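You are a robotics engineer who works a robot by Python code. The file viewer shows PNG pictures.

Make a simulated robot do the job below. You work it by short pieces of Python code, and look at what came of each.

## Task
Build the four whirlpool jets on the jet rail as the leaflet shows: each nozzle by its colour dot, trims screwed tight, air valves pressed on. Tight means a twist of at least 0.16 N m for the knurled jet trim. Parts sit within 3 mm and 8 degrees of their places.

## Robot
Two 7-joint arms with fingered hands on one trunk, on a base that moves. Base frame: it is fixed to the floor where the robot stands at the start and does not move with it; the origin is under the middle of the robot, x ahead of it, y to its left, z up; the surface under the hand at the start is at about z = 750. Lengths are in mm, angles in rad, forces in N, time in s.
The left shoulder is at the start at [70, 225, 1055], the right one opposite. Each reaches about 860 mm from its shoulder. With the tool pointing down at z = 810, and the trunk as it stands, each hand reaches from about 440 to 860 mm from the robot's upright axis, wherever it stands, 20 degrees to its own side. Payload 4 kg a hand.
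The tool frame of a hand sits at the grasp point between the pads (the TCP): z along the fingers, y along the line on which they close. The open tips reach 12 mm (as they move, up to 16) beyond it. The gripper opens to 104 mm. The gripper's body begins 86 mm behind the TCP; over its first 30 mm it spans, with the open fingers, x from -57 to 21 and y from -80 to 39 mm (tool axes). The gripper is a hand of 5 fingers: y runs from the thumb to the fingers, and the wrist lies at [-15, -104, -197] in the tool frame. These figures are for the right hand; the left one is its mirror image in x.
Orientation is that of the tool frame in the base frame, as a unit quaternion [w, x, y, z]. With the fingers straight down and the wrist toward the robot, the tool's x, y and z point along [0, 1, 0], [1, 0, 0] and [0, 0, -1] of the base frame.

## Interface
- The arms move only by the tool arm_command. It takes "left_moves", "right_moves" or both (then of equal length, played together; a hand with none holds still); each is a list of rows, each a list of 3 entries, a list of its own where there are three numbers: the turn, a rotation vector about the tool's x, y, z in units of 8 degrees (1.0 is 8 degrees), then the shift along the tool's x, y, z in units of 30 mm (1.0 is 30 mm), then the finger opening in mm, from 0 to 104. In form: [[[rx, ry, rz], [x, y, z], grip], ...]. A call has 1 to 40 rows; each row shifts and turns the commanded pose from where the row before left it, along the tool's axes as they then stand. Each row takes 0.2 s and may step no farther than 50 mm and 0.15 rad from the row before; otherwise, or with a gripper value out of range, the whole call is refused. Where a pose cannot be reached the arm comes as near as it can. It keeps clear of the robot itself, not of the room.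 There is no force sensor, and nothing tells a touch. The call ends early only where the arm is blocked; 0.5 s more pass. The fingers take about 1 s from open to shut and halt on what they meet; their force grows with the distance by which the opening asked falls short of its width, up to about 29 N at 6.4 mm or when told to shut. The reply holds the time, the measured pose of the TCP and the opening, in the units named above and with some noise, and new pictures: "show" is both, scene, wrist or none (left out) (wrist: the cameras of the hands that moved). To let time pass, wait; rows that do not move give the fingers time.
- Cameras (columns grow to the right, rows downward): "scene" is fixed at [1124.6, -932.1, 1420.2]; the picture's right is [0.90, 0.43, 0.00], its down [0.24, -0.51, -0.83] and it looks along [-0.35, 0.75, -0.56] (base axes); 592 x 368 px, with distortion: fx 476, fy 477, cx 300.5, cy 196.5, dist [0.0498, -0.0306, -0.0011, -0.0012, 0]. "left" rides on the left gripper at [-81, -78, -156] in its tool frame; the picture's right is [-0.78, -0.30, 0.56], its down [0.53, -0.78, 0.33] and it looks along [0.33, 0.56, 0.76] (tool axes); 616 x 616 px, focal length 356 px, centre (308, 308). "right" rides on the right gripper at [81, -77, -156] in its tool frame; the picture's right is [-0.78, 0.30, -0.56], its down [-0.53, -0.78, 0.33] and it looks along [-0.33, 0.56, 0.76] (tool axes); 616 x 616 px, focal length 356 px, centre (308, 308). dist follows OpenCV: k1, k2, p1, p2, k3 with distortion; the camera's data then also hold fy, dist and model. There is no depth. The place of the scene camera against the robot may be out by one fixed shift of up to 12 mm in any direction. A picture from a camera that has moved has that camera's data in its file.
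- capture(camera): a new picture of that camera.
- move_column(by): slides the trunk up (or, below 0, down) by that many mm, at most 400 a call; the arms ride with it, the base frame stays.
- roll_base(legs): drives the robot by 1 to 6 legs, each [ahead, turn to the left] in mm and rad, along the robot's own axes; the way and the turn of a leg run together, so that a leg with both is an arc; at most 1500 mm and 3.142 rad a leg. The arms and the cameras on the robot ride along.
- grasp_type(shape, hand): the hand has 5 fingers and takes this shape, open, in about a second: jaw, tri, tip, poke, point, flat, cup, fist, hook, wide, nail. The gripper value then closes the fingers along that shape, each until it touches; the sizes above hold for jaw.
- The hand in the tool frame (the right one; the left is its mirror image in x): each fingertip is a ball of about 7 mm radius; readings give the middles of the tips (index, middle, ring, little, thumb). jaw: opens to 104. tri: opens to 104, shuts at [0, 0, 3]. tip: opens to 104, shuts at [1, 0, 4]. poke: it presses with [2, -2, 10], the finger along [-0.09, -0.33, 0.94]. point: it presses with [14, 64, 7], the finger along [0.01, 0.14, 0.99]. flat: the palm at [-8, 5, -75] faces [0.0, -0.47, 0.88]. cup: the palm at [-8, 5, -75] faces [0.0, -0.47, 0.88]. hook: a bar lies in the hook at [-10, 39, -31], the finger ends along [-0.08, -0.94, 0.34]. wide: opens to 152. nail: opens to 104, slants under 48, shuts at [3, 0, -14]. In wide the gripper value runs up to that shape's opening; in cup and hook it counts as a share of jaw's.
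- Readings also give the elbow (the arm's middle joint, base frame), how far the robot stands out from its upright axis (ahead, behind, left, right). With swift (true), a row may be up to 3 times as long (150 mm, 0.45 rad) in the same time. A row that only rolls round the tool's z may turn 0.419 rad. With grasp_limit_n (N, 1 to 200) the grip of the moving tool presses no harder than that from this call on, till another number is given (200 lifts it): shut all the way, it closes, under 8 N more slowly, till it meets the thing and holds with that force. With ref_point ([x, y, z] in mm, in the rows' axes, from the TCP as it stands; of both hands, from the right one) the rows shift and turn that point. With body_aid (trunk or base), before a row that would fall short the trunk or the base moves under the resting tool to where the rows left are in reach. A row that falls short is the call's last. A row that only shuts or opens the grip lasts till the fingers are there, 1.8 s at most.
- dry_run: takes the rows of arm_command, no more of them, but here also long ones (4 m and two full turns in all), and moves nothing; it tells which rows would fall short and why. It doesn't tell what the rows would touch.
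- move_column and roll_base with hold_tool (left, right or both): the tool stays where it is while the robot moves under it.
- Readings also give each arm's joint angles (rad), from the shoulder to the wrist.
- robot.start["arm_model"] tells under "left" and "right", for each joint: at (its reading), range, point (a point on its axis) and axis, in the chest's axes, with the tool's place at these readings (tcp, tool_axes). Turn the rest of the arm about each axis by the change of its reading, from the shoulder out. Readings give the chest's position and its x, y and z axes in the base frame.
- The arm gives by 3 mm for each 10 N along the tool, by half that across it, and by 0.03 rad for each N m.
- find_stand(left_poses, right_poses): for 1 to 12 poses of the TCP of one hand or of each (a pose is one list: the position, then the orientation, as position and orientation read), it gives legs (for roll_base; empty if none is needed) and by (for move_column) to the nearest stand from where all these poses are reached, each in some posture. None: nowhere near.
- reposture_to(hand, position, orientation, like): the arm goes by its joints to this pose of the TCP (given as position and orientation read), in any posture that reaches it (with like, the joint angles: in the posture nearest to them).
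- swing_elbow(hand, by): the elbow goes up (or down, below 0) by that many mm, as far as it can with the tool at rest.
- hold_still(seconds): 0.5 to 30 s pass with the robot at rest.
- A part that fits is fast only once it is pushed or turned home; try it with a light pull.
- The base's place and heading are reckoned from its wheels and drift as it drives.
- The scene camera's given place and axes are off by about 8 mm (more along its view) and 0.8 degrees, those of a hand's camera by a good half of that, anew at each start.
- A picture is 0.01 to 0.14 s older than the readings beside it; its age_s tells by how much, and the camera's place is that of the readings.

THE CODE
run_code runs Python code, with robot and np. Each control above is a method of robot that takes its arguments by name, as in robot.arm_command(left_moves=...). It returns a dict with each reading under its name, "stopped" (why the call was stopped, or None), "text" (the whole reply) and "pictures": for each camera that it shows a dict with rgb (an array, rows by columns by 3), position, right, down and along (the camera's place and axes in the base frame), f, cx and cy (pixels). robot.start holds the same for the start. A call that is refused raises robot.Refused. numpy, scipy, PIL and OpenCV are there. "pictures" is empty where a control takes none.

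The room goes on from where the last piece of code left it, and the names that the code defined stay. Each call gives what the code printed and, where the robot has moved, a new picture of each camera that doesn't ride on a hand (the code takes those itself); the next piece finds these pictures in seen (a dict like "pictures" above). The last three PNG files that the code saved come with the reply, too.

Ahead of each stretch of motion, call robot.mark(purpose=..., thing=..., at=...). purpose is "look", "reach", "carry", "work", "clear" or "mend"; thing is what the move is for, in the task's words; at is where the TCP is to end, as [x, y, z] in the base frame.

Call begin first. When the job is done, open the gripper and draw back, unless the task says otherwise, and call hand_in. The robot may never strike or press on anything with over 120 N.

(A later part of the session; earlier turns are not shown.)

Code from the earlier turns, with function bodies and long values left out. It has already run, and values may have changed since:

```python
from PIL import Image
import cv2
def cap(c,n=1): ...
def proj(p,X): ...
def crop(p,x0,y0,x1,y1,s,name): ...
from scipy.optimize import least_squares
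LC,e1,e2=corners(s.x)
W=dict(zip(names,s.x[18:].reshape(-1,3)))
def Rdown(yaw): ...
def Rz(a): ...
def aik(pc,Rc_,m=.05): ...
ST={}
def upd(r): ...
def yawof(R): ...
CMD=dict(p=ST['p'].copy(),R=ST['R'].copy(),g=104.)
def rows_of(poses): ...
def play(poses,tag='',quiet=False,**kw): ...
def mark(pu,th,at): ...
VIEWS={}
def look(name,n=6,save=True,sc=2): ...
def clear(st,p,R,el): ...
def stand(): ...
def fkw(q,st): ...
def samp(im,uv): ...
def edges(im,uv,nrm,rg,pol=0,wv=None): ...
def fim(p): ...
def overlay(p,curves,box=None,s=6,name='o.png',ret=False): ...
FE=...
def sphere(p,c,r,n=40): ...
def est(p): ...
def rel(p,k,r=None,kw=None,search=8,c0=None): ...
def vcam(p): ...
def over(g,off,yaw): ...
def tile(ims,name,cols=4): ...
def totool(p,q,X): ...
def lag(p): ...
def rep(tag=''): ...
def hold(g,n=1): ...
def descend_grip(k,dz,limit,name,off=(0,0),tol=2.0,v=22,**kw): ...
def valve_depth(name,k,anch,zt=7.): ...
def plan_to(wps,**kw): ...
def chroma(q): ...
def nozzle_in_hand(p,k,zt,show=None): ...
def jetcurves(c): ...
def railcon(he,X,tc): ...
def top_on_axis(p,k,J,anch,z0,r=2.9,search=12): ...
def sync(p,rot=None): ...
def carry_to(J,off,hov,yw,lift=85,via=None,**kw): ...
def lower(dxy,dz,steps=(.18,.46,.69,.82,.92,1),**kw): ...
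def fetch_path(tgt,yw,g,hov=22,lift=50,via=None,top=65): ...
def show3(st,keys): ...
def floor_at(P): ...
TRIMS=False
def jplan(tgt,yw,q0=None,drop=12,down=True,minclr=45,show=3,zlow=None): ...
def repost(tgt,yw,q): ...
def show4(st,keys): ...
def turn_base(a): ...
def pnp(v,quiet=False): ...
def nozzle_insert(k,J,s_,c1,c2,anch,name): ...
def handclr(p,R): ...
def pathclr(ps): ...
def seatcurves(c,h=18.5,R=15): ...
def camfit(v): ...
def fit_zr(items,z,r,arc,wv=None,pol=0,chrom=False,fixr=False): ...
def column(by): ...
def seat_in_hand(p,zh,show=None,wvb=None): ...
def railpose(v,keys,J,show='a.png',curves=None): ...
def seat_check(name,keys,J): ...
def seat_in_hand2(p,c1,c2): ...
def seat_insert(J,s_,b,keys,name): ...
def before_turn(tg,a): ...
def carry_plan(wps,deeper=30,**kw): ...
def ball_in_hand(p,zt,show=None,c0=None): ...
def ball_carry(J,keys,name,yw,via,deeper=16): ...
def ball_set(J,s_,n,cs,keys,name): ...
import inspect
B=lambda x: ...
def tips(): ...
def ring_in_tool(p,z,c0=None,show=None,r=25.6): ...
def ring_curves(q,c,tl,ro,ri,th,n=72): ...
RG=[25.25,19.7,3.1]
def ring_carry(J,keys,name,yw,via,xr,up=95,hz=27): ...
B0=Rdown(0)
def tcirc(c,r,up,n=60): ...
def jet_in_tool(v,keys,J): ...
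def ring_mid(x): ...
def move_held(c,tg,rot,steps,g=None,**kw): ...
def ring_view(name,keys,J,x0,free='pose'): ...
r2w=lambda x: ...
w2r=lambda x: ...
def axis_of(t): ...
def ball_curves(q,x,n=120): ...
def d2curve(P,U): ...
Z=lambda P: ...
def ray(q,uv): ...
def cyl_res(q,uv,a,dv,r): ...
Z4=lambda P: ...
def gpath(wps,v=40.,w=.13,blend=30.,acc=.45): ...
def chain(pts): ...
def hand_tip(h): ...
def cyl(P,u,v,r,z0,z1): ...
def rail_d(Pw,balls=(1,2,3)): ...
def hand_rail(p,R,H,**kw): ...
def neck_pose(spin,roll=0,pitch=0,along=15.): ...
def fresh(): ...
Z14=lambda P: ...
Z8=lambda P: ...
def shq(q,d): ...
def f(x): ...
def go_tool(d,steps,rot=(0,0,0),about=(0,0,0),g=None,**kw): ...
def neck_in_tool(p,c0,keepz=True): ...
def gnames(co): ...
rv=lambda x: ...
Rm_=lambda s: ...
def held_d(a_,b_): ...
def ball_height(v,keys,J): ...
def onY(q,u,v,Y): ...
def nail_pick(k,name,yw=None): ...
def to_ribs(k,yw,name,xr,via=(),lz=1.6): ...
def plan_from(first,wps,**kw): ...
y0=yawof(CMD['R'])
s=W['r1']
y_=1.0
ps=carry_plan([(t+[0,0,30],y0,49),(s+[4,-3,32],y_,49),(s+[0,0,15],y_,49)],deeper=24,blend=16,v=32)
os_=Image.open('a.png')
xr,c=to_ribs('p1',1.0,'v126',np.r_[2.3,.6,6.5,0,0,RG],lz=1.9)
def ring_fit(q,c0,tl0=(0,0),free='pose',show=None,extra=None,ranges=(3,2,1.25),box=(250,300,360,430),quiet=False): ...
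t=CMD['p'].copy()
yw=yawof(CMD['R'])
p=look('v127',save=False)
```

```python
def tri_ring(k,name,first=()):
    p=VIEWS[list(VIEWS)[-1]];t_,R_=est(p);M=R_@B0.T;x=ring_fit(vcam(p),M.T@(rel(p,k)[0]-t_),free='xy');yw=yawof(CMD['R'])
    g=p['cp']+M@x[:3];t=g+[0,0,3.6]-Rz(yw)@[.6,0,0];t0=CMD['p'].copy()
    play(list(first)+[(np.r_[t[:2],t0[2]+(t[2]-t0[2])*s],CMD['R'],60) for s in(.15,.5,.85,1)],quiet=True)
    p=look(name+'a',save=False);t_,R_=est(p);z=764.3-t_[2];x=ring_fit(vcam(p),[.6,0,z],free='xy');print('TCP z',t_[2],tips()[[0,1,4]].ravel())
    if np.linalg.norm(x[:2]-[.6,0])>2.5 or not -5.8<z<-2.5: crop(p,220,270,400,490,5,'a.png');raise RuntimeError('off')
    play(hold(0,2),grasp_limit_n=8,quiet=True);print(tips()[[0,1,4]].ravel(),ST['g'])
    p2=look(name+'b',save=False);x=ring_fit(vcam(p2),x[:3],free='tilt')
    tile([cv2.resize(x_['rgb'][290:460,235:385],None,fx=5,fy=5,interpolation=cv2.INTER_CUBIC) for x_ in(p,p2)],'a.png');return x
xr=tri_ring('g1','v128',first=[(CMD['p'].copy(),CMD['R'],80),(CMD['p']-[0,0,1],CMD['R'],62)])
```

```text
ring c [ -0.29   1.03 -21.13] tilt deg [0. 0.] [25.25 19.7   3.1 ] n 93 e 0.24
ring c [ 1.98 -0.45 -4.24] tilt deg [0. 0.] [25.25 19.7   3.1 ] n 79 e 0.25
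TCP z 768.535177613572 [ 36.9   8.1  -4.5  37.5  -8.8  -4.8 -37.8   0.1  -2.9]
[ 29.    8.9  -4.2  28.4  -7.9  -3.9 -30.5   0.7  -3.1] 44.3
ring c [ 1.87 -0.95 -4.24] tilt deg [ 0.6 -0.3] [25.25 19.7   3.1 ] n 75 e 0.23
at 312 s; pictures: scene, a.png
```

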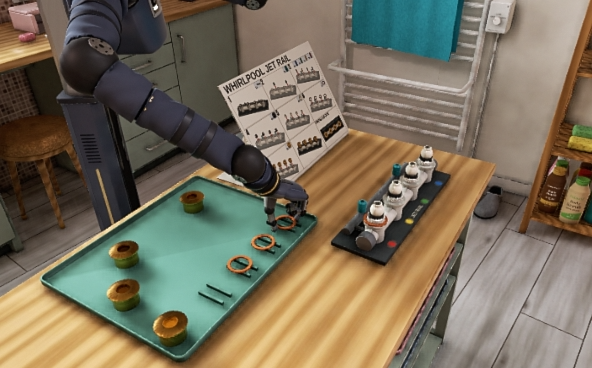

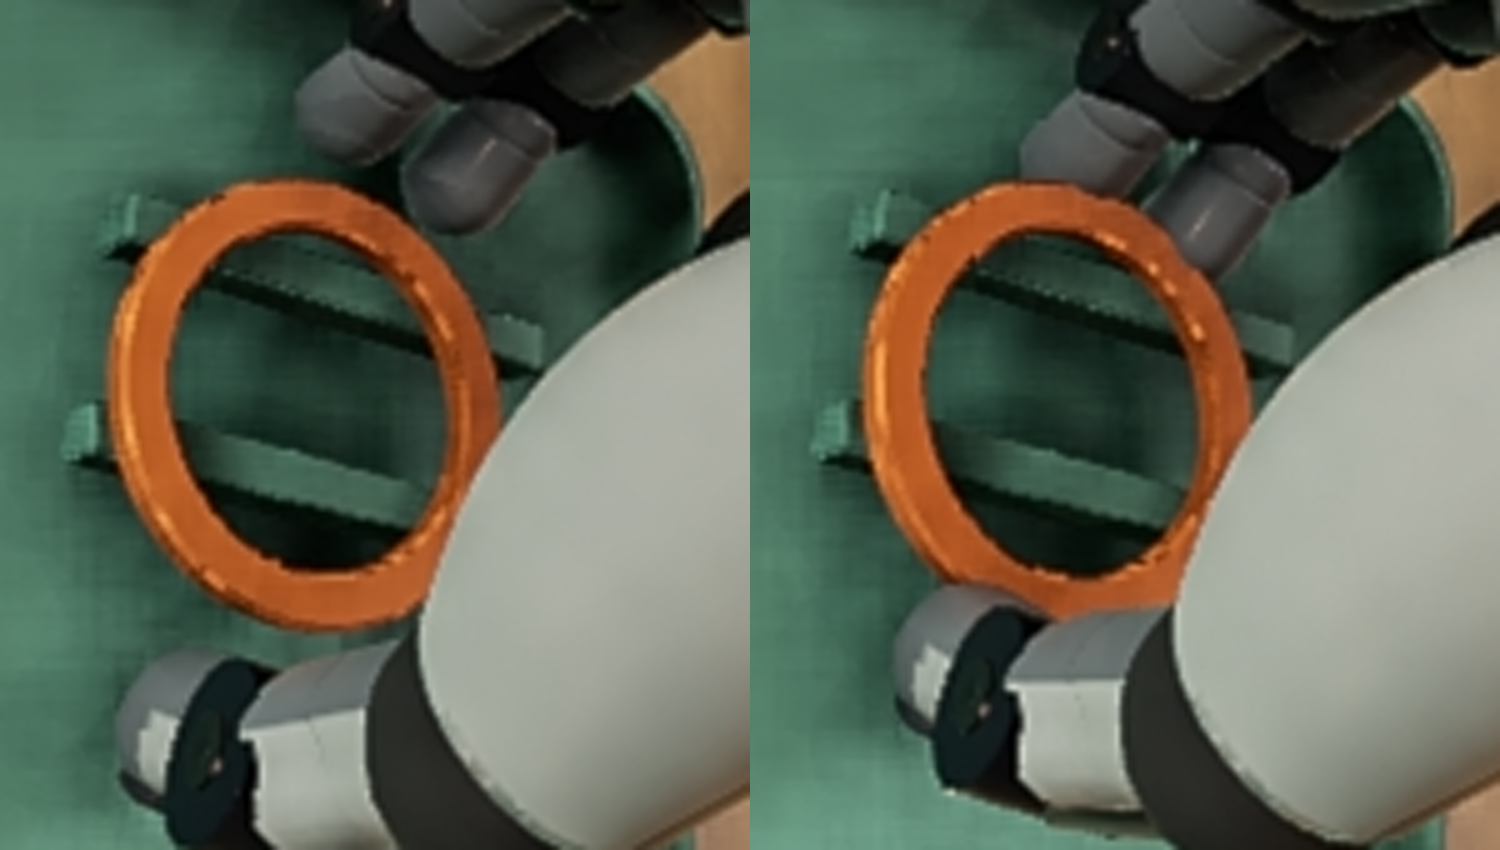

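```python
def ring_carry(J,keys,name,yw,via,xr,hz=27):
    mark('carry','orange gasket',W[J]+[0,0,0])
    t=CMD['p'].copy();y0=yawof(CMD['R']);tg=over(W[J],ring_mid(xr)[0],yw);d=(np.array(via[-1][0])-tg)[:2];d/=np.linalg.norm(d)
    ps=carry_plan([(t+[0,0,45],y0,0)]+via+[(tg+np.r_[6*d,58],yw,0),(tg+[0,0,44],yw,0),(tg+[0,0,hz],yw,0)],deeper=hz+8,blend=25,v=38,acc=.35);assert pathclr(ps)>25,pathclr(ps)
    play(ps);return ring_view(name,keys,J,xr,free='tilt')
s_,up,xr=ring_carry('J2','V1','v129',.25,[([810,-115,878],.6,0)],xr)
```

```text
t=316.6 p [926.2 -45.  873.4] err [-6.3 -2.7 19.8] [-0.1  0.1  1.8] yaw 16 g 43.7 elbow [ 528. -127. 1012.] q [ 0.74  0.43  0.15  1.02 -2.85  1.19  3.01] clr 18 cz 1218 
ring c [ 2.08 -1.87 -4.24] tilt deg [ 4.4 -1.4] [25.25 19.7   3.1 ] n 106 e 0.23
v129  V1(-0.3,0.1 r4.38 e0.09)
pnp shift [ 0.26 -0.05  0.01] res px [ 0. -0.]
J2 in tool [  9.46   0.4  -53.37] up [-0. -0.  1.]
ring mid over rim 47.6 off axis [-7.24 -2.05] lean [ 4.3 -1.3] lag [-7.11 -3.25 20.6 ] [ 27.9   8.7  -3.5 -30.5   0.7  -3.1]
at 317 s; pictures: scene, b.png
```

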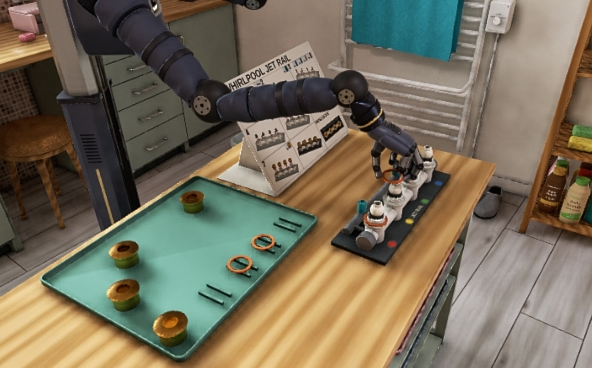

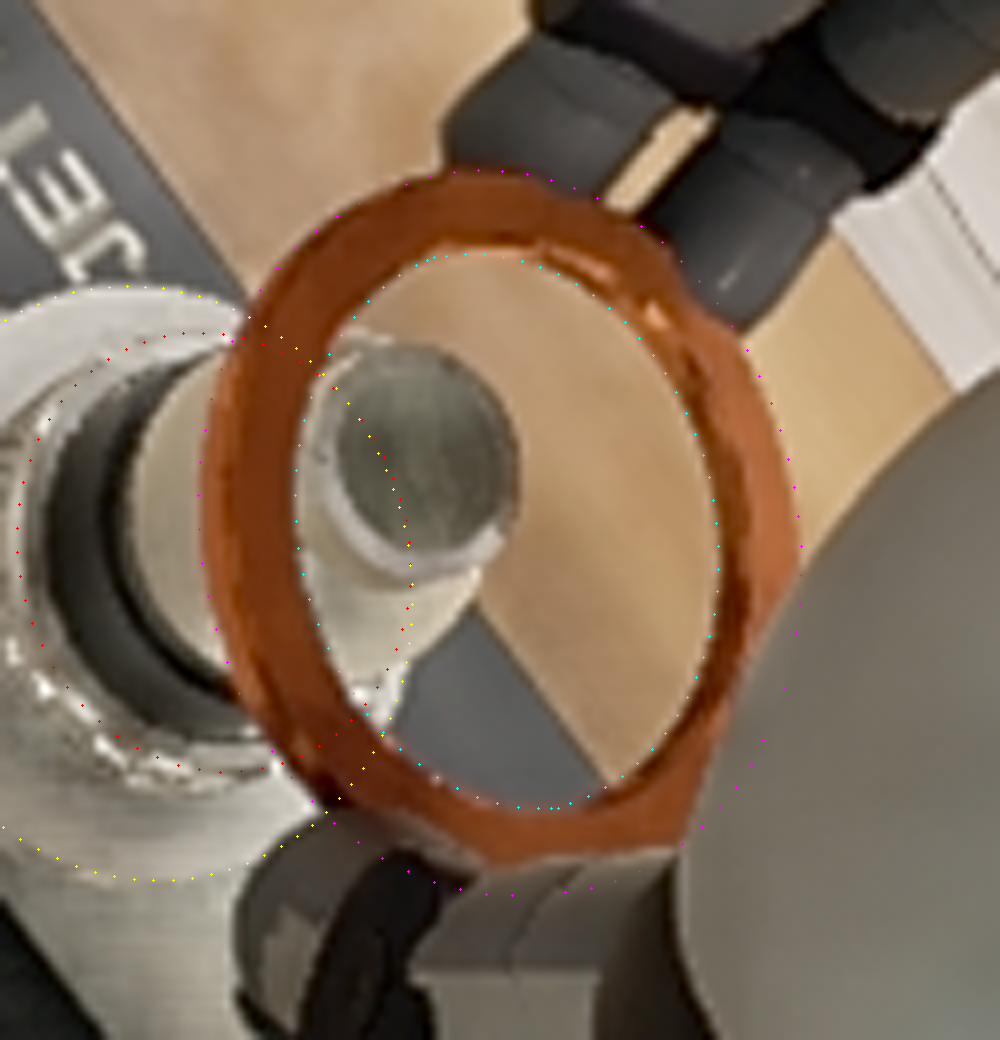

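```python
print(ST['r']['text'][:900])
def sols2(st,p_,R_,m=.1):
    x,y,h,z=st;B_=Rz(h);pc=B_.T@(np.array(p_)-[x,y,z]);Rc_=B_.T@R_
    return aik2(pc,Rc_,m,B_,np.array([x,y,z]))
src2=inspect.getsource(aik).replace('def aik(pc,Rc_,m=.05):','def aik2(pc,Rc_,m,B_,o_):').replace('&(Q[:,5]<0)','').replace('return Q[ok],E[ok]','return Q[ok],E[ok]@B_.T+o_');exec(src2)
q0=np.array(ST['r']['right_joint angles']);st=stand()
for yw_ in (.28,.5,.7,.9):
  for z in (875,820):
    P_=np.r_[W['J2'][:2],z];Qs,Es=sols2(st,P_,Rdown(yw_),.03);k_=(Qs[:,5]>0)&(Qs[:,6]>0)&(Qs[:,4]<0)&(Qs[:,0]>0)&(Qs[:,0]<1.6)&(Qs[:,1]<1.6)
    print(yw_,z,' | '.join('el z%.0f clr%.0f q5 %.1f q7 %.2f'%(e_[2],clear(st,P_,Rdown(yw_),e_),q_[4],q_[6]) for q_,e_ in list(zip(Qs[k_],Es[k_]))[::5]))
ps_=cap('scene',6);g=dict(ps_);overlay(g,[np.array(LC)],box=[190,20,400,220],s=5,name='s.png')
```

```text
time: 316.6
left_position: [584.0, 422.6, 1143.8]
left_orientation: [-0.002, 0.507, 0.862, -0.001]
left_grip_width: 103.6
left_shape: jaw
left_fingertips: [[-6.1, 57.6, 3.4], [11.2, 59.3, 4.1], [27.9, 60.0, -0.2], [43.3, 57.3, -19.1], [0.2, -59.3, 2.9]]
left_joint angles: [1.175, 0.171, -0.569, 1.655, 0.452, -2.004, 0.639]
left_elbow: [296.3, 474.2, 1109.8]
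right_position: [926.2, -45.0, 873.4]
right_orientation: [0.0, 0.601, 0.799, -0.001]
right_grip_width: 43.7
right_shape: tri
right_fingertips: [[8.7, 27.9, 3.5], [-7.9, 28.4, 3.9], [-25.1, -3.8, -66.3], [-36.6, -7.0, -70.3], [0.7, -30.5, 3.1]]
right_joint angles: [0.742, 0.429, 0.152, 1.016, -2.854, 1.189, 3.007]
right_elbow: [527.5, -127.1, 1011.6]
right hand out of reach, approached as far as the arm can: row 11 (row 11: joint 5, 7 at its end (1 is at the shoulder); short by 11.0 mm and 0.017 rad)
right joints allow a turn about the
0.28 875 
0.28 820 
0.5 875 el z1071 clr99 q5 -2.2 q7 2.96 | el z1054 clr79 q5 -2.3 q7 2.89 | el z1041 clr57 q5 -2.5 q7 2.81 | el z1033 clr35 q5 -2.7 q7 2.72 | el z1030 clr14 q5 -2.8 q7 2.63
0.5 820 el z1187 clr151 q5 -0.3 q7 2.56 | el z1174 clr148 q5 -0.7 q7 2.75 | el z1158 clr143 q5 -1.0 q7 2.88 | el z1141 clr137 q5 -1.3 q7 2.95 | el z1099 clr115 q5 -1.8 q7 2.97 | el z1080 clr101 q5 -1.9 q7 2.94 | el z1063 clr87 q5 -2.1 q7 2.89 | el z1049 clr70 q5 -2.3 q7 2.83 | el z1037 clr52 q5 -2.4 q7 2.76 | el z1030 clr34 q5 -2.6 q7 2.68 | el z1026 clr17 q5 -2.7 q7 2.60
0.7 875 el z1209 clr171 q5 -0.4 q7 2.36 | el z1193 clr167 q5 -0.7 q7 2.49 | el z1175 clr160 q5 -1.0 q7 2.59 | el z1155 clr151 q5 -1.2 q7 2.65 | el z1135 clr141 q5 -1.5 q7 2.67 | el z1115 clr128 q5 -1.7 q7 2.67 | el z1096 clr113 q5 -1.9 q7 2.66 | el z1080 clr97 q5 -2.0 q7 2.62 | el z1066 clr79 q5 -2.2 q7 2.57 | el z1056 clr61 q5 -2.4 q7 2.51 | el z1050 clr44 q5 -2.6 q7 2.44 | el z1049 clr29 q5 -2.7 q7 2.37
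0.7 820 el z1167 clr136 q5 -0.1 q7 2.14 | el z1158 clr134 q5 -0.4 q7 2.26 | el z1146 clr130 q5 -0.7 q7 2.36 | el z1134 clr125 q5 -0.9 q7 2.43 | el z1120 clr118 q5 -1.2 q7 2.48 | el z1106 clr109 q5 -1.4 q7 2.51 | el z1092 clr99 q5 -1.6 q7 2.51 | el z1080 clr88 q5 -1.8 q7 2.50 | el z1069 clr76 q5 -2.0 q7 2.47 | el z1060 clr63 q5 -2.2 q7 2.43 | el z1054 clr50 q5 -2.4 q7 2.38 | el z1051 clr39 q5 -2.6 q7 2.33 | el z1050 clr29 q5 -2.7 q7 2.27
0.9 875 el z1193 clr155 q5 -0.0 q7 1.97 | el z1183 clr152 q5 -0.3 q7 2.06 | el z1172 clr148 q5 -0.6 q7 2.14 | el z1160 clr142 q5 -0.8 q7 2.20 | el z1146 clr135 q5 -1.1 q7 2.24 | el z1133 clr126 q5 -1.3 q7 2.27 | el z1119 clr117 q5 -1.5 q7 2.28 | el z1107 clr106 q5 -1.7 q7 2.28 | el z1097 clr94 q5 -1.9 q7 2.26 | el z1089 clr83 q5 -2.1 q7 2.23 | el z1083 clr72 q5 -2.3 q7 2.19 | el z1081 clr63 q5 -2.5 q7 2.15 | el z1081 clr56 q5 -2.7 q7 2.09
0.9 820
at 317 s; pictures: s.png
```

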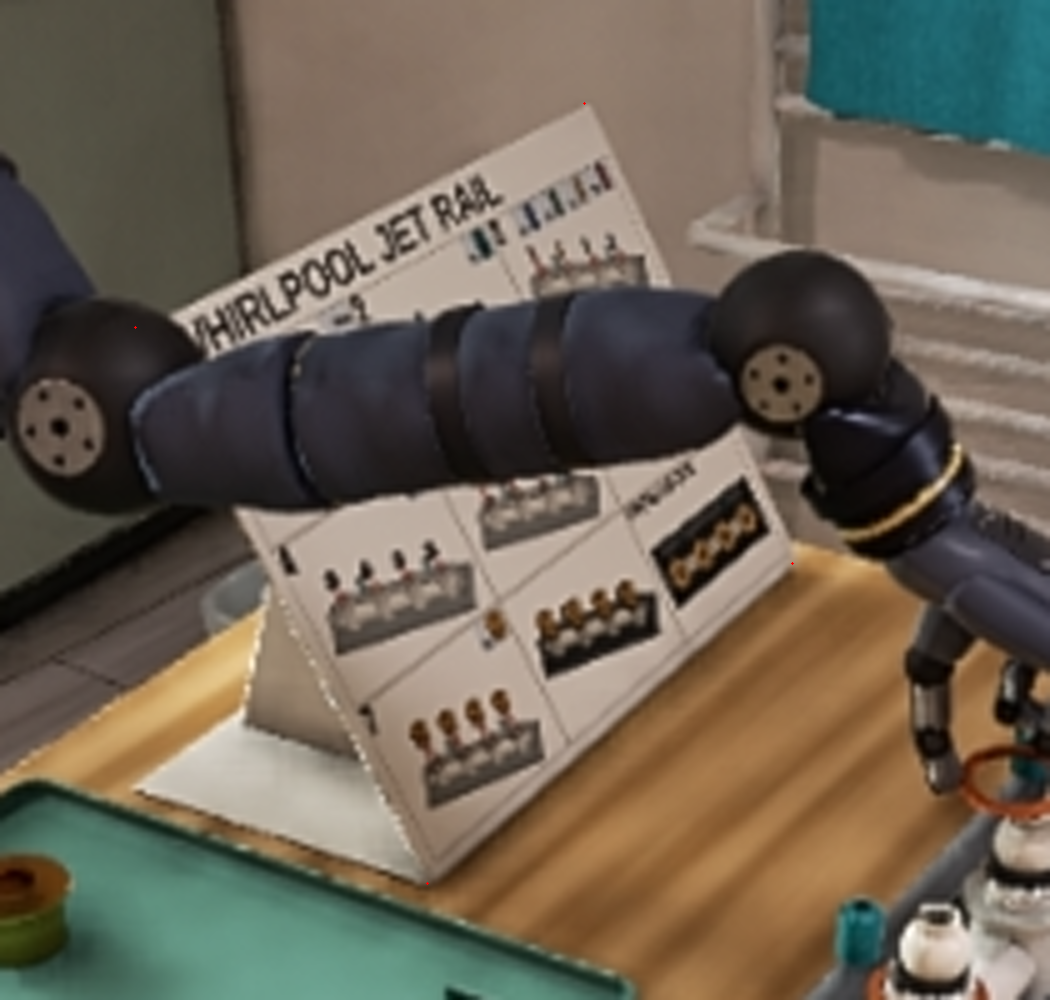

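```python
print(ST['r']['text'][880:1500])
print(robot.dry_run(right_moves=[[[0,0,0],[0,0,0],0]])['text'])
print((ST['p']+np.array(ST['r']['right_fingertips'])@ST['R'].T).round())
```

```text
low a turn about the tool's z of: [0.0, -0.698]
trunk travel left (down, up): [-714.0, 226.0]
robot x, y, heading: [102.3, 52.7, 0.504]
stands out: [737.0, 270.0, 339.0, 551.0]
chest position: [100.5, 50.5, 1218.0]
chest axes: [[0.8741, 0.4858, 0.0004], [-0.4858, 0.8741, 0.0006], [0.0, -0.0007, 1.0]]
every row is in reach
right fingertips at the last pose, as now bent (base frame): [[951.0, -30.0, 869.0], [956.0, -46.0, 869.0], [929.0, -71.0, 939.0], [931.0, -83.0, 943.0], [898.0, -55.0, 870.0]]
[[951. -29. 870.]
 [956. -45. 869.]
 [930. -70. 940.]
 [930. -82. 944.]
 [897. -53. 870.]]
at 317 s; pictures: scene
```

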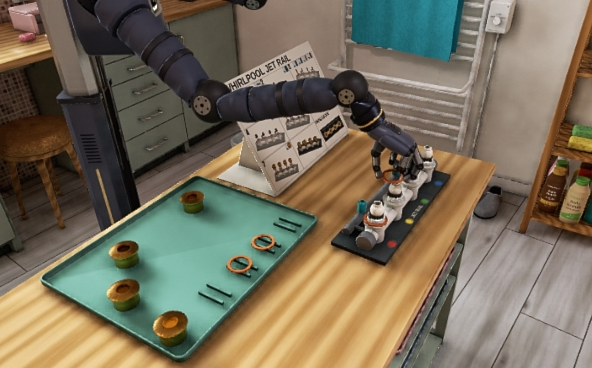

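```python
def play(poses,tag='',quiet=False,**kw):
    for i in range(0,len(poses),40):
        ch=poses[i:i+40];r=upd(robot.arm_command(right_moves=rows_of(ch),**kw))
        CMD['p'],CMD['R'],CMD['g']=np.array(ch[-1][0],float),ch[-1][1],ch[-1][2]
        if r['stopped'] or 'out of reach' in r['text']:
            print([l for l in r['text'].split('\n') if 'reach' in l or 'stop' in l or 'block' in l],r['stopped']);rep(tag);raise RuntimeError('stopped')
    if not quiet: rep(tag)
    return r
t_,R_=est(VIEWS['v129']);CMD['p']=t_+[0,-.5,-.3];CMD['R']=Rdown(yawof(R_))
tg=over(W['J2'],ring_mid(xr)[0],.63)
mark('mend','orange gasket',tg+[0,0,46])
ps=plan_to([(tg+[0,0,47],.63,0)],w=.11);play(ps)
if ST['r']['right_elbow'][2]<1085:
    r=upd(robot.swing_elbow(hand='right',by=float(1115-ST['r']['right_elbow'][2])));rep()
s_,up,xr=ring_view('v130','V1','J2',xr,free='tilt')
```

```text
t=317.9 p [933.3 -44.4 871.1] err [ 1.5 -1.8 -2.5] [-0.1 -0.2 -0.4] yaw 36 g 43.4 elbow [ 547. -134. 1040.] q [ 0.84  0.48  0.14  0.81 -2.59  1.18  2.55] clr 37 cz 1219 
 t=319.9 p [933.2 -42.9 872.8] err [ 1.4 -0.3 -0.8] [-0.  -0.3 -0.6] yaw 35 g 43.2 elbow [ 564. -216. 1112.] q [ 1.04  0.84 -1.    0.81 -1.74  0.82  2.83] clr 130 cz 1221 
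ring c [ 1.92 -1.9  -4.24] tilt deg [ 4.2 -3.8] [25.25 19.7   3.1 ] n 109 e 0.24
v130  V1(0.2,1.8 r4.40 e0.10)
pnp shift [-0.17 -1.78  0.04] res px [0. 0.]
J2 in tool [  2.43   0.87 -51.94] up [ 0. -0.  1.]
ring mid over rim 46.2 off axis [-0.56 -2.53] lean [ 4.1 -3.9] lag [ 1.23 -0.43 -0.89] [ 26.6   8.2  -3.8 -30.1   1.4  -2.2]
at 320 s; pictures: scene, b.png
```

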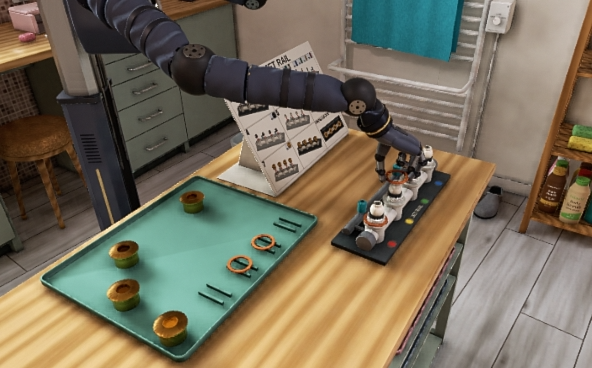

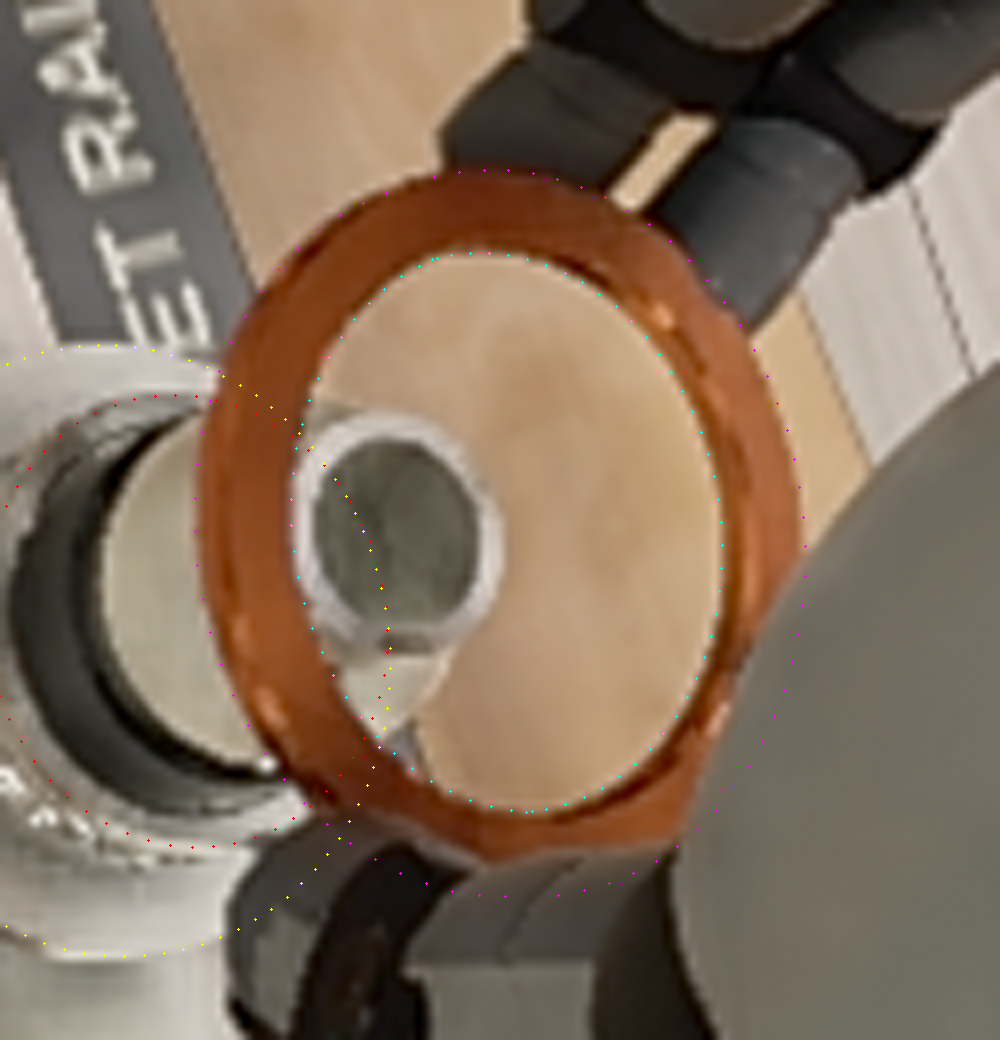

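```python
x_=ring_fit(vcam(VIEWS['v130']),xr[:3],xr[3:5]);m,nz=ring_mid(xr)
mark('carry','orange gasket',W['J2']+[0,0,0])
move_held(m,s_+5.*up,np.cross(nz,up)*[1,.8,0]+[0,0,-.06],((.08,.4),(.25,.85),(.5,1),(.75,1),(.92,1),(1,1)))
s_,up,xr=ring_view('v131','V1','J2',xr,free='tilt')
```

```text
ring c [ 1.11 -1.22 -2.59] tilt deg [ 5.  -3.2] [25.25 19.7   3.1 ] n 110 e 0.16
 t=321.3 p [932.4 -41.6 831.2] err [ 1.7 -2.1 -1.2] [ 0.2  0.2 -0.1] yaw 33 g 43.2 elbow [ 568. -193. 1104.] q [ 1.04  0.77 -1.06  0.73 -1.86  0.78  2.93] clr 113 cz 1221 
ring c [ 2.   -2.   -4.24] tilt deg [ 2.6 -4.9] [25.25 19.7   3.1 ] n 47 e 0.23
v131  V1(0.2,1.1 r4.43 e0.11)
pnp shift [-0.15 -1.03  0.04] res px [0. 0.]
J2 in tool [  2.83  -1.2  -10.96] up [-0.06 -0.07  1.  ]
ring mid over rim 5.3 off axis [-0.4  -0.36] lean [-1.4 -1.7] lag [ 1.13 -1.7  -0.63] [ 26.6   8.2  -3.8 -30.1   1.4  -2.2]
at 321 s; pictures: scene, b.png
```

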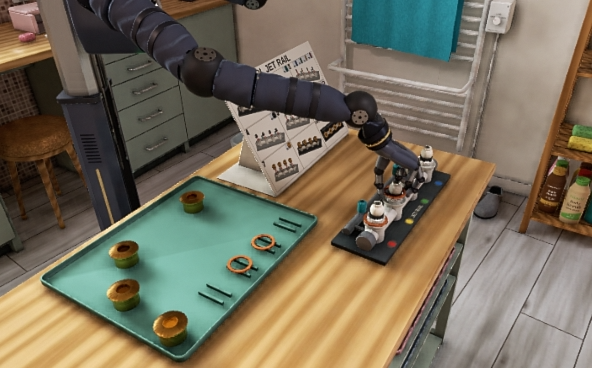

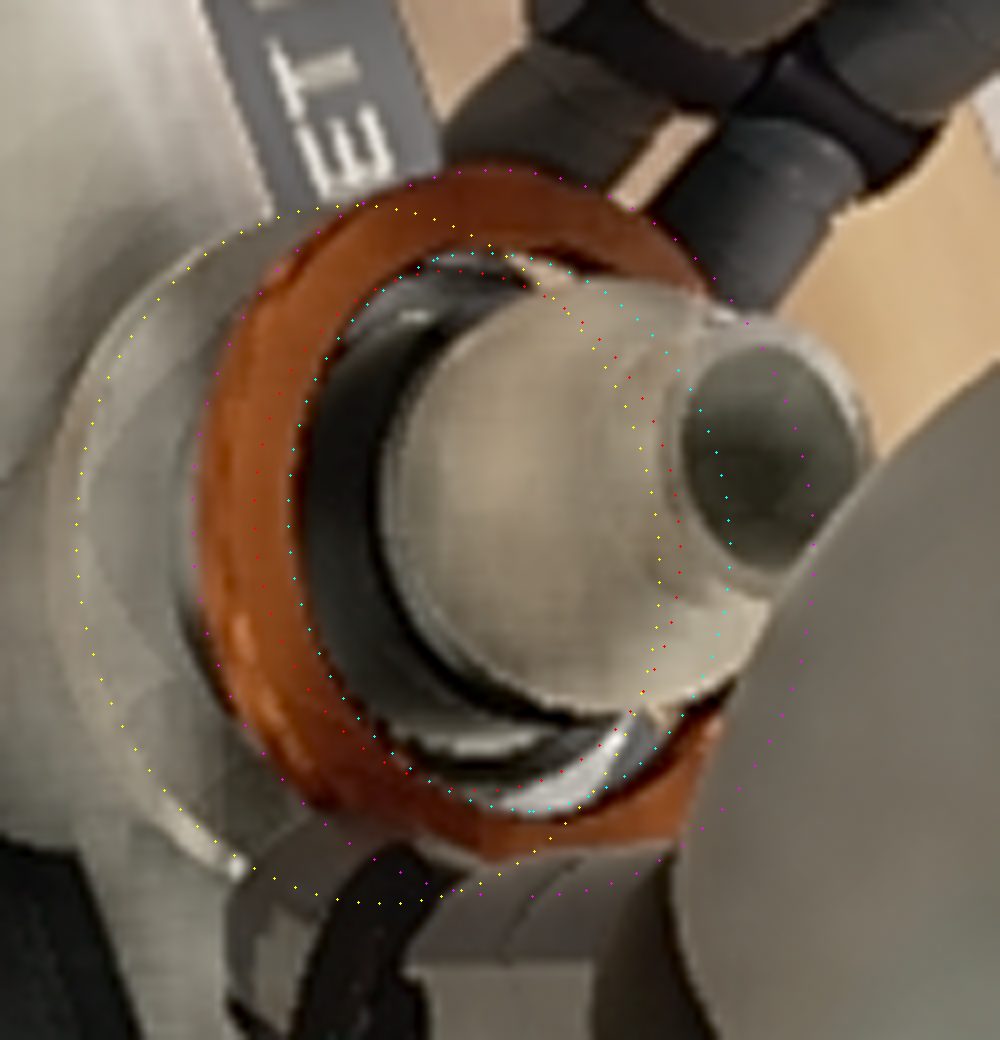

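```python
def jet_fit(v,s0,up,hb=16.6,show='a.png',xr=None,parts='bsf'):
    """axis of the jet from the eyeball's outline, the seat's foot and the flange's edge"""
    p=VIEWS[v];q=vcam(p);im=fim(q);out={}
    red=lambda z:(z[...,0]-z[...,1])/(z.sum(-1)+.04*(255. if im.max()>2 else 1.))
    defs={'b':(lambda c:sphere(q,c+hb*up,14.7,120),-1,lambda nr:nr[:,0]<.1),'s':(lambda c:tcirc(c,15.8,up,120),1,lambda nr:(nr[:,0]<-.1)|(nr[:,1]>.5)),'f':(lambda c:tcirc(c-12*up,26,up,120),0,lambda nr:(nr[:,1]<-.6)&(nr[:,0]<0))}
    for k in parts:
        fn,pol,sel=defs[k];c=np.array(s0,float)
        for rg in (2.5,1.5):
            S=proj(q,fn(c));u0=S.mean(0);t=np.roll(S,-1,0)-np.roll(S,1,0);nr=np.c_[t[:,1],-t[:,0]];nr/=np.linalg.norm(nr,axis=1)[:,None];nr*=np.sign(((S-u0)*nr).sum(1))[:,None]
            d,g=edges(im,S,nr,rg,pol);E=S+d[:,None]*nr;mm=sel(nr)&(red(samp(im,E+2*nr))<.15)&(red(samp(im,E-2*nr))<.15)&(g>.4*np.percentile(g,75))
            if mm.sum()<6: break
            s=least_squares(lambda x:np.r_[((proj(q,fn(np.r_[x,c[2]]))[mm]-E[mm])*nr[mm]).sum(1),.3*(x-s0[:2])],c[:2],loss='cauchy',f_scale=.3);c[:2]=s.x
        out[k]=c;print(k,(c-s0)[:2].round(2),'n',mm.sum(),'e %.2f'%np.median(abs(s.fun)),end='; ')
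    print()
    if show:
        q['rgb']=np.clip(255*(p['rgb']/255.)**.6,0,255).astype(np.uint8)
        overlay(q,[tcirc(s0,19,up,90),tcirc(s0-12*up,26,up,90),tcirc(s0,15.8,up,90),sphere(q,s0+hb*up,14.7,60),tcirc(s0+8*up,15.8,up,90)],box=[235,315,355,430],s=9,name=show)
    return out
o=jet_fit('v131',s_,up,hb=16.9)
for v,J,hb in (('v91','J1',16.9),('v106','J1',18.2),('v78b','J2',16.9)):
    sj,uj=totool(VIEWS[v],pnp(v,quiet=True),W[J]);jet_fit(v,sj,uj,hb=hb,show=None)
```

```text
b [0.05 0.46] n 45 e 0.16; s [0.95 0.36] n 31 e 0.38; f [ 0.21 -0.11] n 9 e 0.09; 
b [ 0.6  -0.02] n 47 e 0.12; s [1.14 0.38] n 24 e 0.25; f [0.6  0.24] n 7 e 0.07; 
b [-0.04 -0.26] n 45 e 0.08; s [-0.17  0.27] n 53 e 0.27; f [0. 0.] n 0 e 0.27; 
b [0.2 0.6] n 53 e 0.07; s [-0.15  0.43] n 53 e 0.58; f [-0.82  1.04] n 16 e 0.22;
at 321 s; pictures: a.png
```

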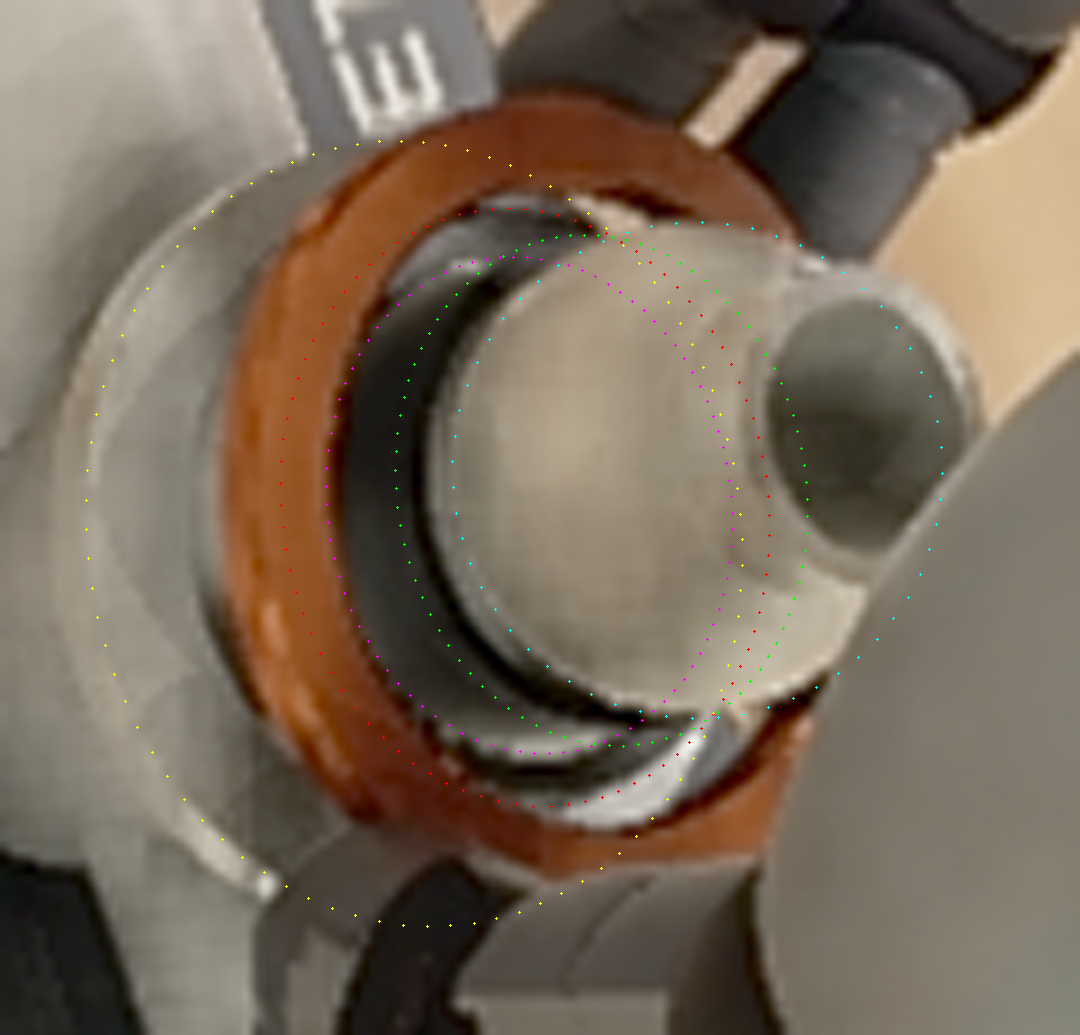

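```python
l0=lag(VIEWS['v131']);m,nz=ring_mid(xr);e1=np.cross([0,1,0],up);e1/=np.linalg.norm(e1);e2=np.cross(up,e1)
move_held(m,m+.9*e1+.25*e2-8.2*up,np.zeros(3),((.1,.9),(.35,1),(.6,1),(.82,1),(1,1)))
x0=xr.copy();x0[:3]=[1.55,-1.6,-3.4]
s_,up,xr=ring_view('v132','V1','J2',x0,free='tilt');print(lag(VIEWS['v132'])-l0)
```

```text
t=322.5 p [932.2 -40.2 824.6] err [ 0.9 -1.4  0.4] [ 0.   0.1 -0.2] yaw 32 g 42.3 elbow [ 568. -190. 1102.] q [ 1.03  0.75 -1.06  0.7  -1.85  0.76  2.91] clr 110 cz 1221 
ring c [ 2.   -1.45 -3.4 ] tilt deg [-0.2 -2.3] [25.25 19.7   3.1 ] n 40 e 0.37
v132  V1(-0.5,1.0 r4.42 e0.11)
pnp shift [ 0.45 -0.97  0.06] res px [0. 0.]
J2 in tool [ 1.44 -1.51 -3.17] up [-0.05 -0.07  1.  ]
ring mid over rim -1.8 off axis [ 0.52 -0.07] lean [-4.3  0.8] lag [ 0.8  -2.11 -0.31] [ 28.2   8.8  -5.1 -30.3   0.6  -3.6]
[-0.33 -0.41  0.32]
at 323 s; pictures: scene, b.png
```

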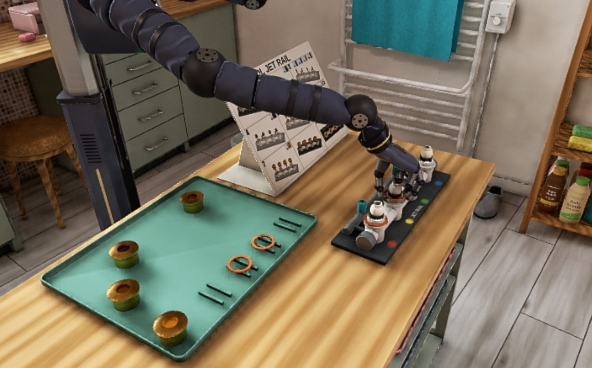

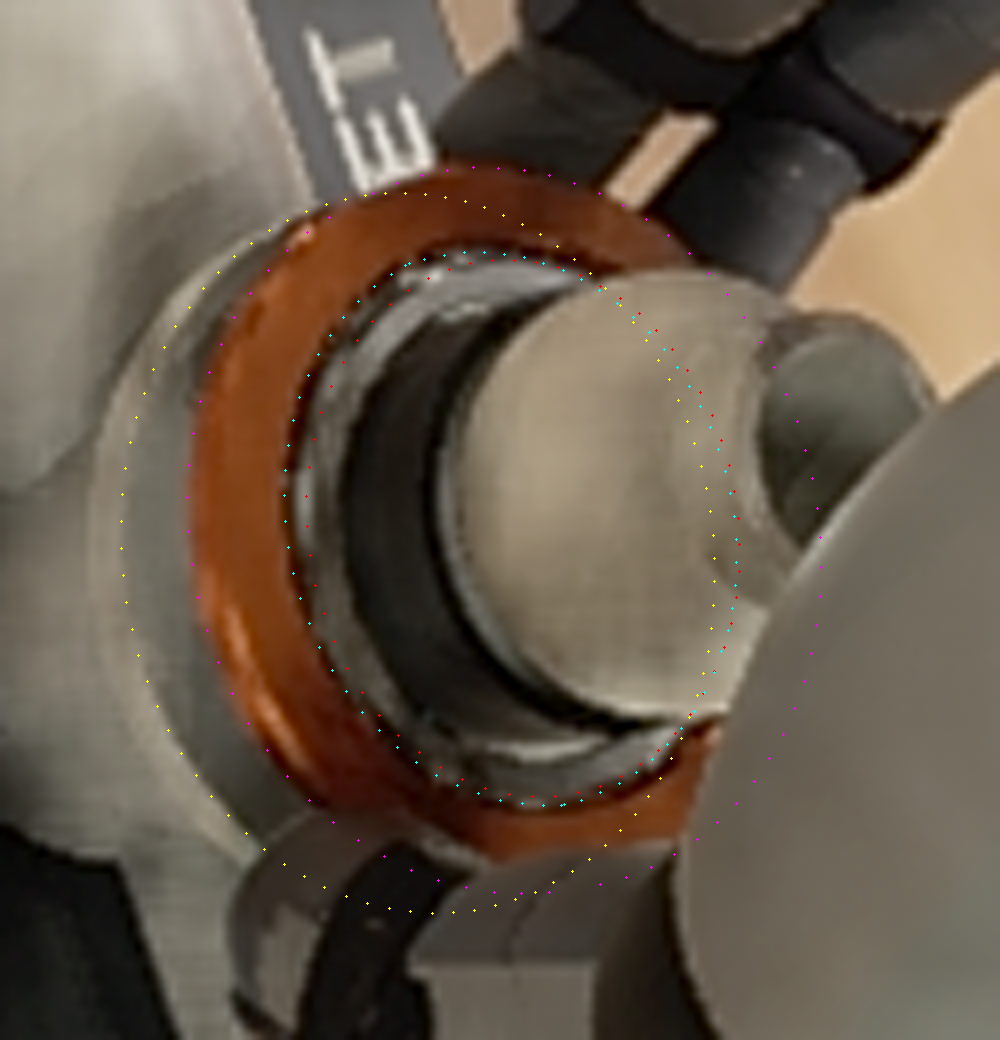

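```python
def ring_drop(J,keys,name,xr,up,rot=(0,0,0),dz=3.):
    m,nz=ring_mid(xr);move_held(m,m-dz*up,np.array(rot,float),((.55,.6),(1,1)),quiet=True)
    mark('clear','orange gasket',CMD['p']+[0,0,50]);play(hold(62),quiet=True)
    p=look(name,save=False);s_,up=jet_in_tool(name,keys,J);q=vcam(p);tl=[-up[1],up[0]]
    x=ring_fit(q,s_-8.9*up,tl,free='xy');m,nz=ring_mid(x);print('off axis if on the flange',(m-s_-((m-s_)@up)*up)[:2],tips()[2])
    q['rgb']=np.clip(255*(p['rgb']/255.)**.7,0,255).astype(np.uint8)
    overlay(q,ring_curves(q,s_-8.9*up,tl,*RG)+[sphere(q,s_+16.6*up,14.7,60),tcirc(s_+32.6*up,7.3,up,30)],box=[230,300,370,440],s=7,name='b.png');return p
p=ring_drop('J2','V1','v133',xr,up,rot=np.radians([3,0,0]))
```

```text
v133  V1(0.4,1.2 r4.41 e0.08)
pnp shift [-0.38 -1.12  0.04] res px [0. 0.]
J2 in tool [ 1.19 -1.56  0.26] up [-0.06 -0.02  1.  ]
ring c [ 1.88 -1.21 -8.63] tilt deg [ 1.3 -3.2] [25.25 19.7   3.1 ] n 57 e 0.47
off axis if on the flange [0.19 0.14] [ -6.1 -24.5  56.6]
at 325 s; pictures: scene, b.png
```

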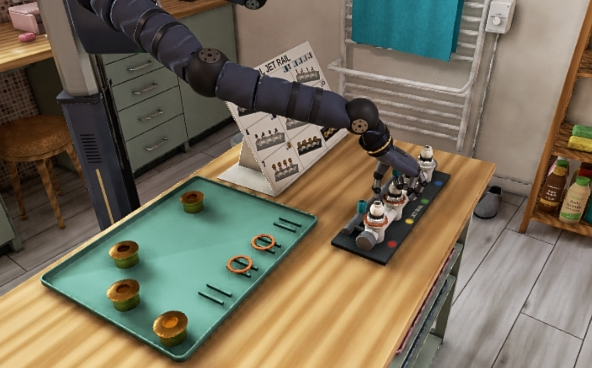

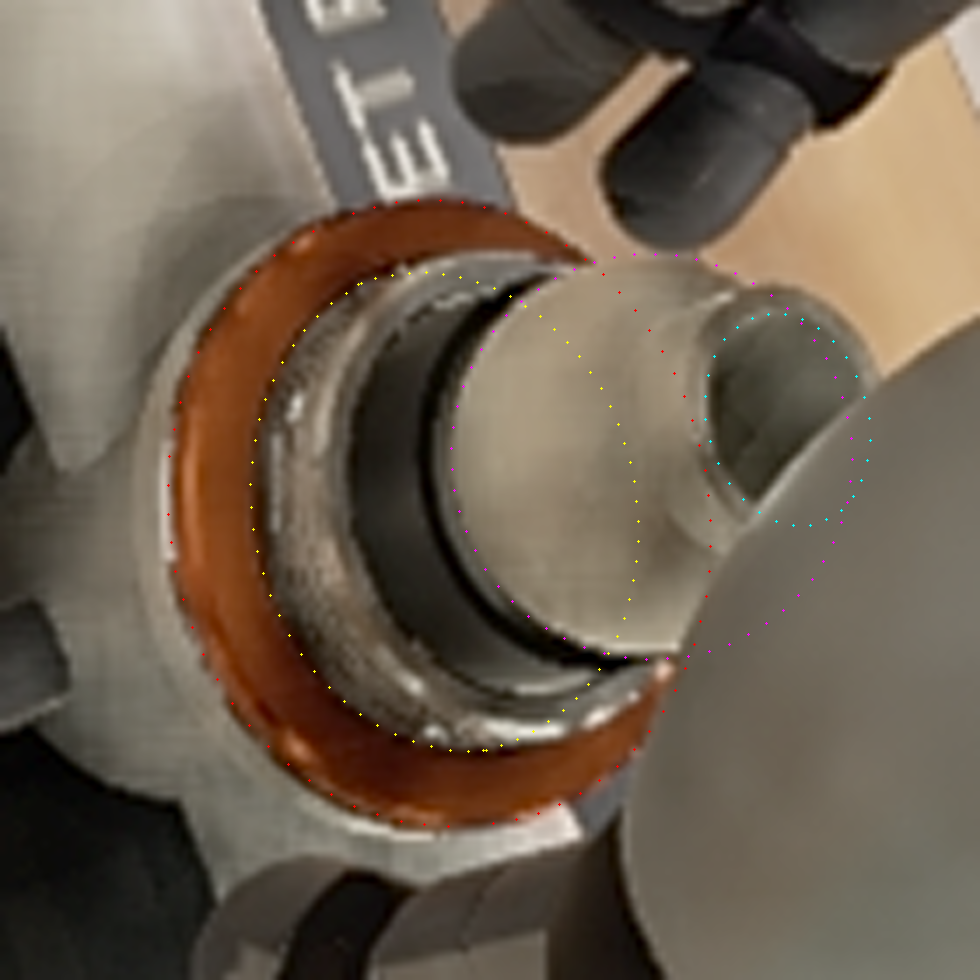

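```python
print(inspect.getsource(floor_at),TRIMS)
def floor_at(p_):
    x=w2r(p_);z=768.
    if -170<x[0]<270 and -75<x[1]<130: z=815.
    if -160<x[0]<260 and abs(x[1])<70: z=856.
    for k in ('t1','t2','t3','t4'):
        if k in TRIMS and np.hypot(*(p_-W[k])[:2])<95: z=max(z,790.)
    return z
TRIMS=['t1','t2','t3','t4']
W['g2']=np.array([707.5,-249.3,764.3]);W['g3']=np.array([697.4,-331.8,764.3])
st=stand();t=CMD['p']+lag(p)+[0,0,62];Qs,Es=sols2(st,t,Rdown(.6),.03);q0=np.array(ST['r']['right_joint angles']);qa=Qs[np.linalg.norm(Qs-q0,axis=1).argmin()];print(qa)
for z in (815,840):
  for y_ in (-1.3,1.1):
    print(z,y_);qq=jplan(np.r_[W['g2'][:2],z],y_,q0=qa,drop=16,down=False,show=3)
```

```text
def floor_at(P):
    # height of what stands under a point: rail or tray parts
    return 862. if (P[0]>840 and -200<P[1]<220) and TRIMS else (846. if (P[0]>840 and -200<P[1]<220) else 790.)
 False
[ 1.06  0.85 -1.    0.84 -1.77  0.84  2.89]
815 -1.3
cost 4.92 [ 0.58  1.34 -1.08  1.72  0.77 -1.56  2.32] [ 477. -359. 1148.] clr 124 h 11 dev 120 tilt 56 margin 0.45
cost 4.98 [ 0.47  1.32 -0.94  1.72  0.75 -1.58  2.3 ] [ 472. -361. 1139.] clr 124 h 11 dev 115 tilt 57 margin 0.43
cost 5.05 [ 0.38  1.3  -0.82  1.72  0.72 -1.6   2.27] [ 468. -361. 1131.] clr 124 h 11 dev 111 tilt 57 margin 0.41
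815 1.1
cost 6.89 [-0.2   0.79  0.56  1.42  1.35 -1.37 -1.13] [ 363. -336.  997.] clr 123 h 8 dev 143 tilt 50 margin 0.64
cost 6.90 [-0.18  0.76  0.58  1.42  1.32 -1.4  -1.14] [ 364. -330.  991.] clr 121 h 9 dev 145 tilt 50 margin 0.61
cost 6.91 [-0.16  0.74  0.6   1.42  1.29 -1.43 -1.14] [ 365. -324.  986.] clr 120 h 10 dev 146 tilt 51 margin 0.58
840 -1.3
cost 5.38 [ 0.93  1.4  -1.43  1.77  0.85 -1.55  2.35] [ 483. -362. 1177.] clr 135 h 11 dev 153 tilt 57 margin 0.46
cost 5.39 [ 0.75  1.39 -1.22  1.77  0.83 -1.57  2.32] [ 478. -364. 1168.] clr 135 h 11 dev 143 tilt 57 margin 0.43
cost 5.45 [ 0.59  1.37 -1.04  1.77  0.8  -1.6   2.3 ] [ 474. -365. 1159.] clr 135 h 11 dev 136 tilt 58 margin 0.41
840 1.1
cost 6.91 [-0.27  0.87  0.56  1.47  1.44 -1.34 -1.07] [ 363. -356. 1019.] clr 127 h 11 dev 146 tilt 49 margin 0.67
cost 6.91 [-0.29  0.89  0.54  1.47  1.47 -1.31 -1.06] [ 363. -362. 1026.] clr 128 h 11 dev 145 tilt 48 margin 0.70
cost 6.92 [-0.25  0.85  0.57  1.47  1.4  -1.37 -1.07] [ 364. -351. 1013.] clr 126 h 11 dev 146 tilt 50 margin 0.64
at 325 s; pictures: none, as the robot has not moved
```

```python
tgt=np.r_[W['g2'][:2],815.];t=CMD['p']+lag(p)+[0,0,68];Qs,Es=sols2(st,t,Rdown(.6),.03);qa=Qs[np.linalg.norm(Qs-q0,axis=1).argmin()]
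qq=jplan(tgt,-1.3,q0=qa,drop=16,down=False,show=1);ok=True
for s_t in np.linspace(0,1,13):
    a_,b_,e_=fkw(qa+(qq-qa)*s_t,st);H=hand_tip(38);lo=min((a_+S[:,:3]@(b_@B0.T).T)[:,2].min() for S in H.values())-10;dd=min(v[1] for v in hand_rail(a_,b_,H,balls=(0,1,2,3)).values())
    print(a_.round(),'low %.0f rail %.0f leaf %.0f'%(lo,dd,clear(st,a_,b_,e_)));ok&=(dd>18)&(lo>785)
assert ok
mark('reach','orange gasket',W['g2']+[0,0,4])
t0=CMD['p'].copy();R0_=CMD['R']
play(gpath([(t0+[0,0,45],R0_,62),(t0+[0,0,68],Rdown(.6),62)],v=30,blend=10))
repost(tgt,-1.3,qq)
p=look('v134',save=False);print(rel(p,'g2'),lag(p));crop(p,160,240,420,500,4,'a.png')
```

```text
cost 4.92 [ 0.58  1.34 -1.08  1.72  0.77 -1.56  2.32] [ 477. -359. 1148.] clr 124 h 17 dev 118 tilt 57 margin 0.45
[933. -41. 889.] low 875 rail 35 leaf 137
[940.  -5. 909.] low 888 rail 42 leaf 143
[947.  17. 936.] low 909 rail 68 leaf 150
[955.  24. 963.] low 932 rail 86 leaf 157
[963.  15. 985.] low 952 rail 86 leaf 164
[969.  -7. 996.] low 963 rail 86 leaf 172
[972. -40. 993.] low 962 rail 86 leaf 180
[966. -79. 975.] low 948 rail 86 leaf 178
[ 948. -121.  944.] low 921 rail 75 leaf 172
[ 913. -161.  905.] low 886 rail 40 leaf 163
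[ 860. -196.  865.] low 849 rail 62 leaf 152
[ 790. -226.  833.] low 819 rail 54 leaf 138
[ 708. -249.  815.] low 801 rail 43 leaf 124
 t=326.0 p [932.9 -40.8 888. ] err [ 1.4 -1.7 -1.3] [-0.3  0.2 -0.6] yaw 34 g 62.2 elbow [ 567. -222. 1116.] q [ 1.07  0.87 -1.    0.87 -1.8   0.86  2.93] clr 134 cz 1214 
 t=329.8 p [ 706.  -249.5  815.2] err [-1.5 -0.2  0.2] [-0.3  0.2  0.2] yaw -74 g 62.3 elbow [ 472. -357. 1144.] q [ 0.57  1.35 -1.04  1.74  0.77 -1.58  2.31] clr 122 cz 1213 
(array([ 705.55, -249.51,  764.3 ]), array([ 706.7 , -249.86,  764.35]), np.float64(25.44842781556813), np.float64(0.16534841420089483)) [-1.15  0.35 -0.05]
at 330 s; pictures: scene, a.png
```

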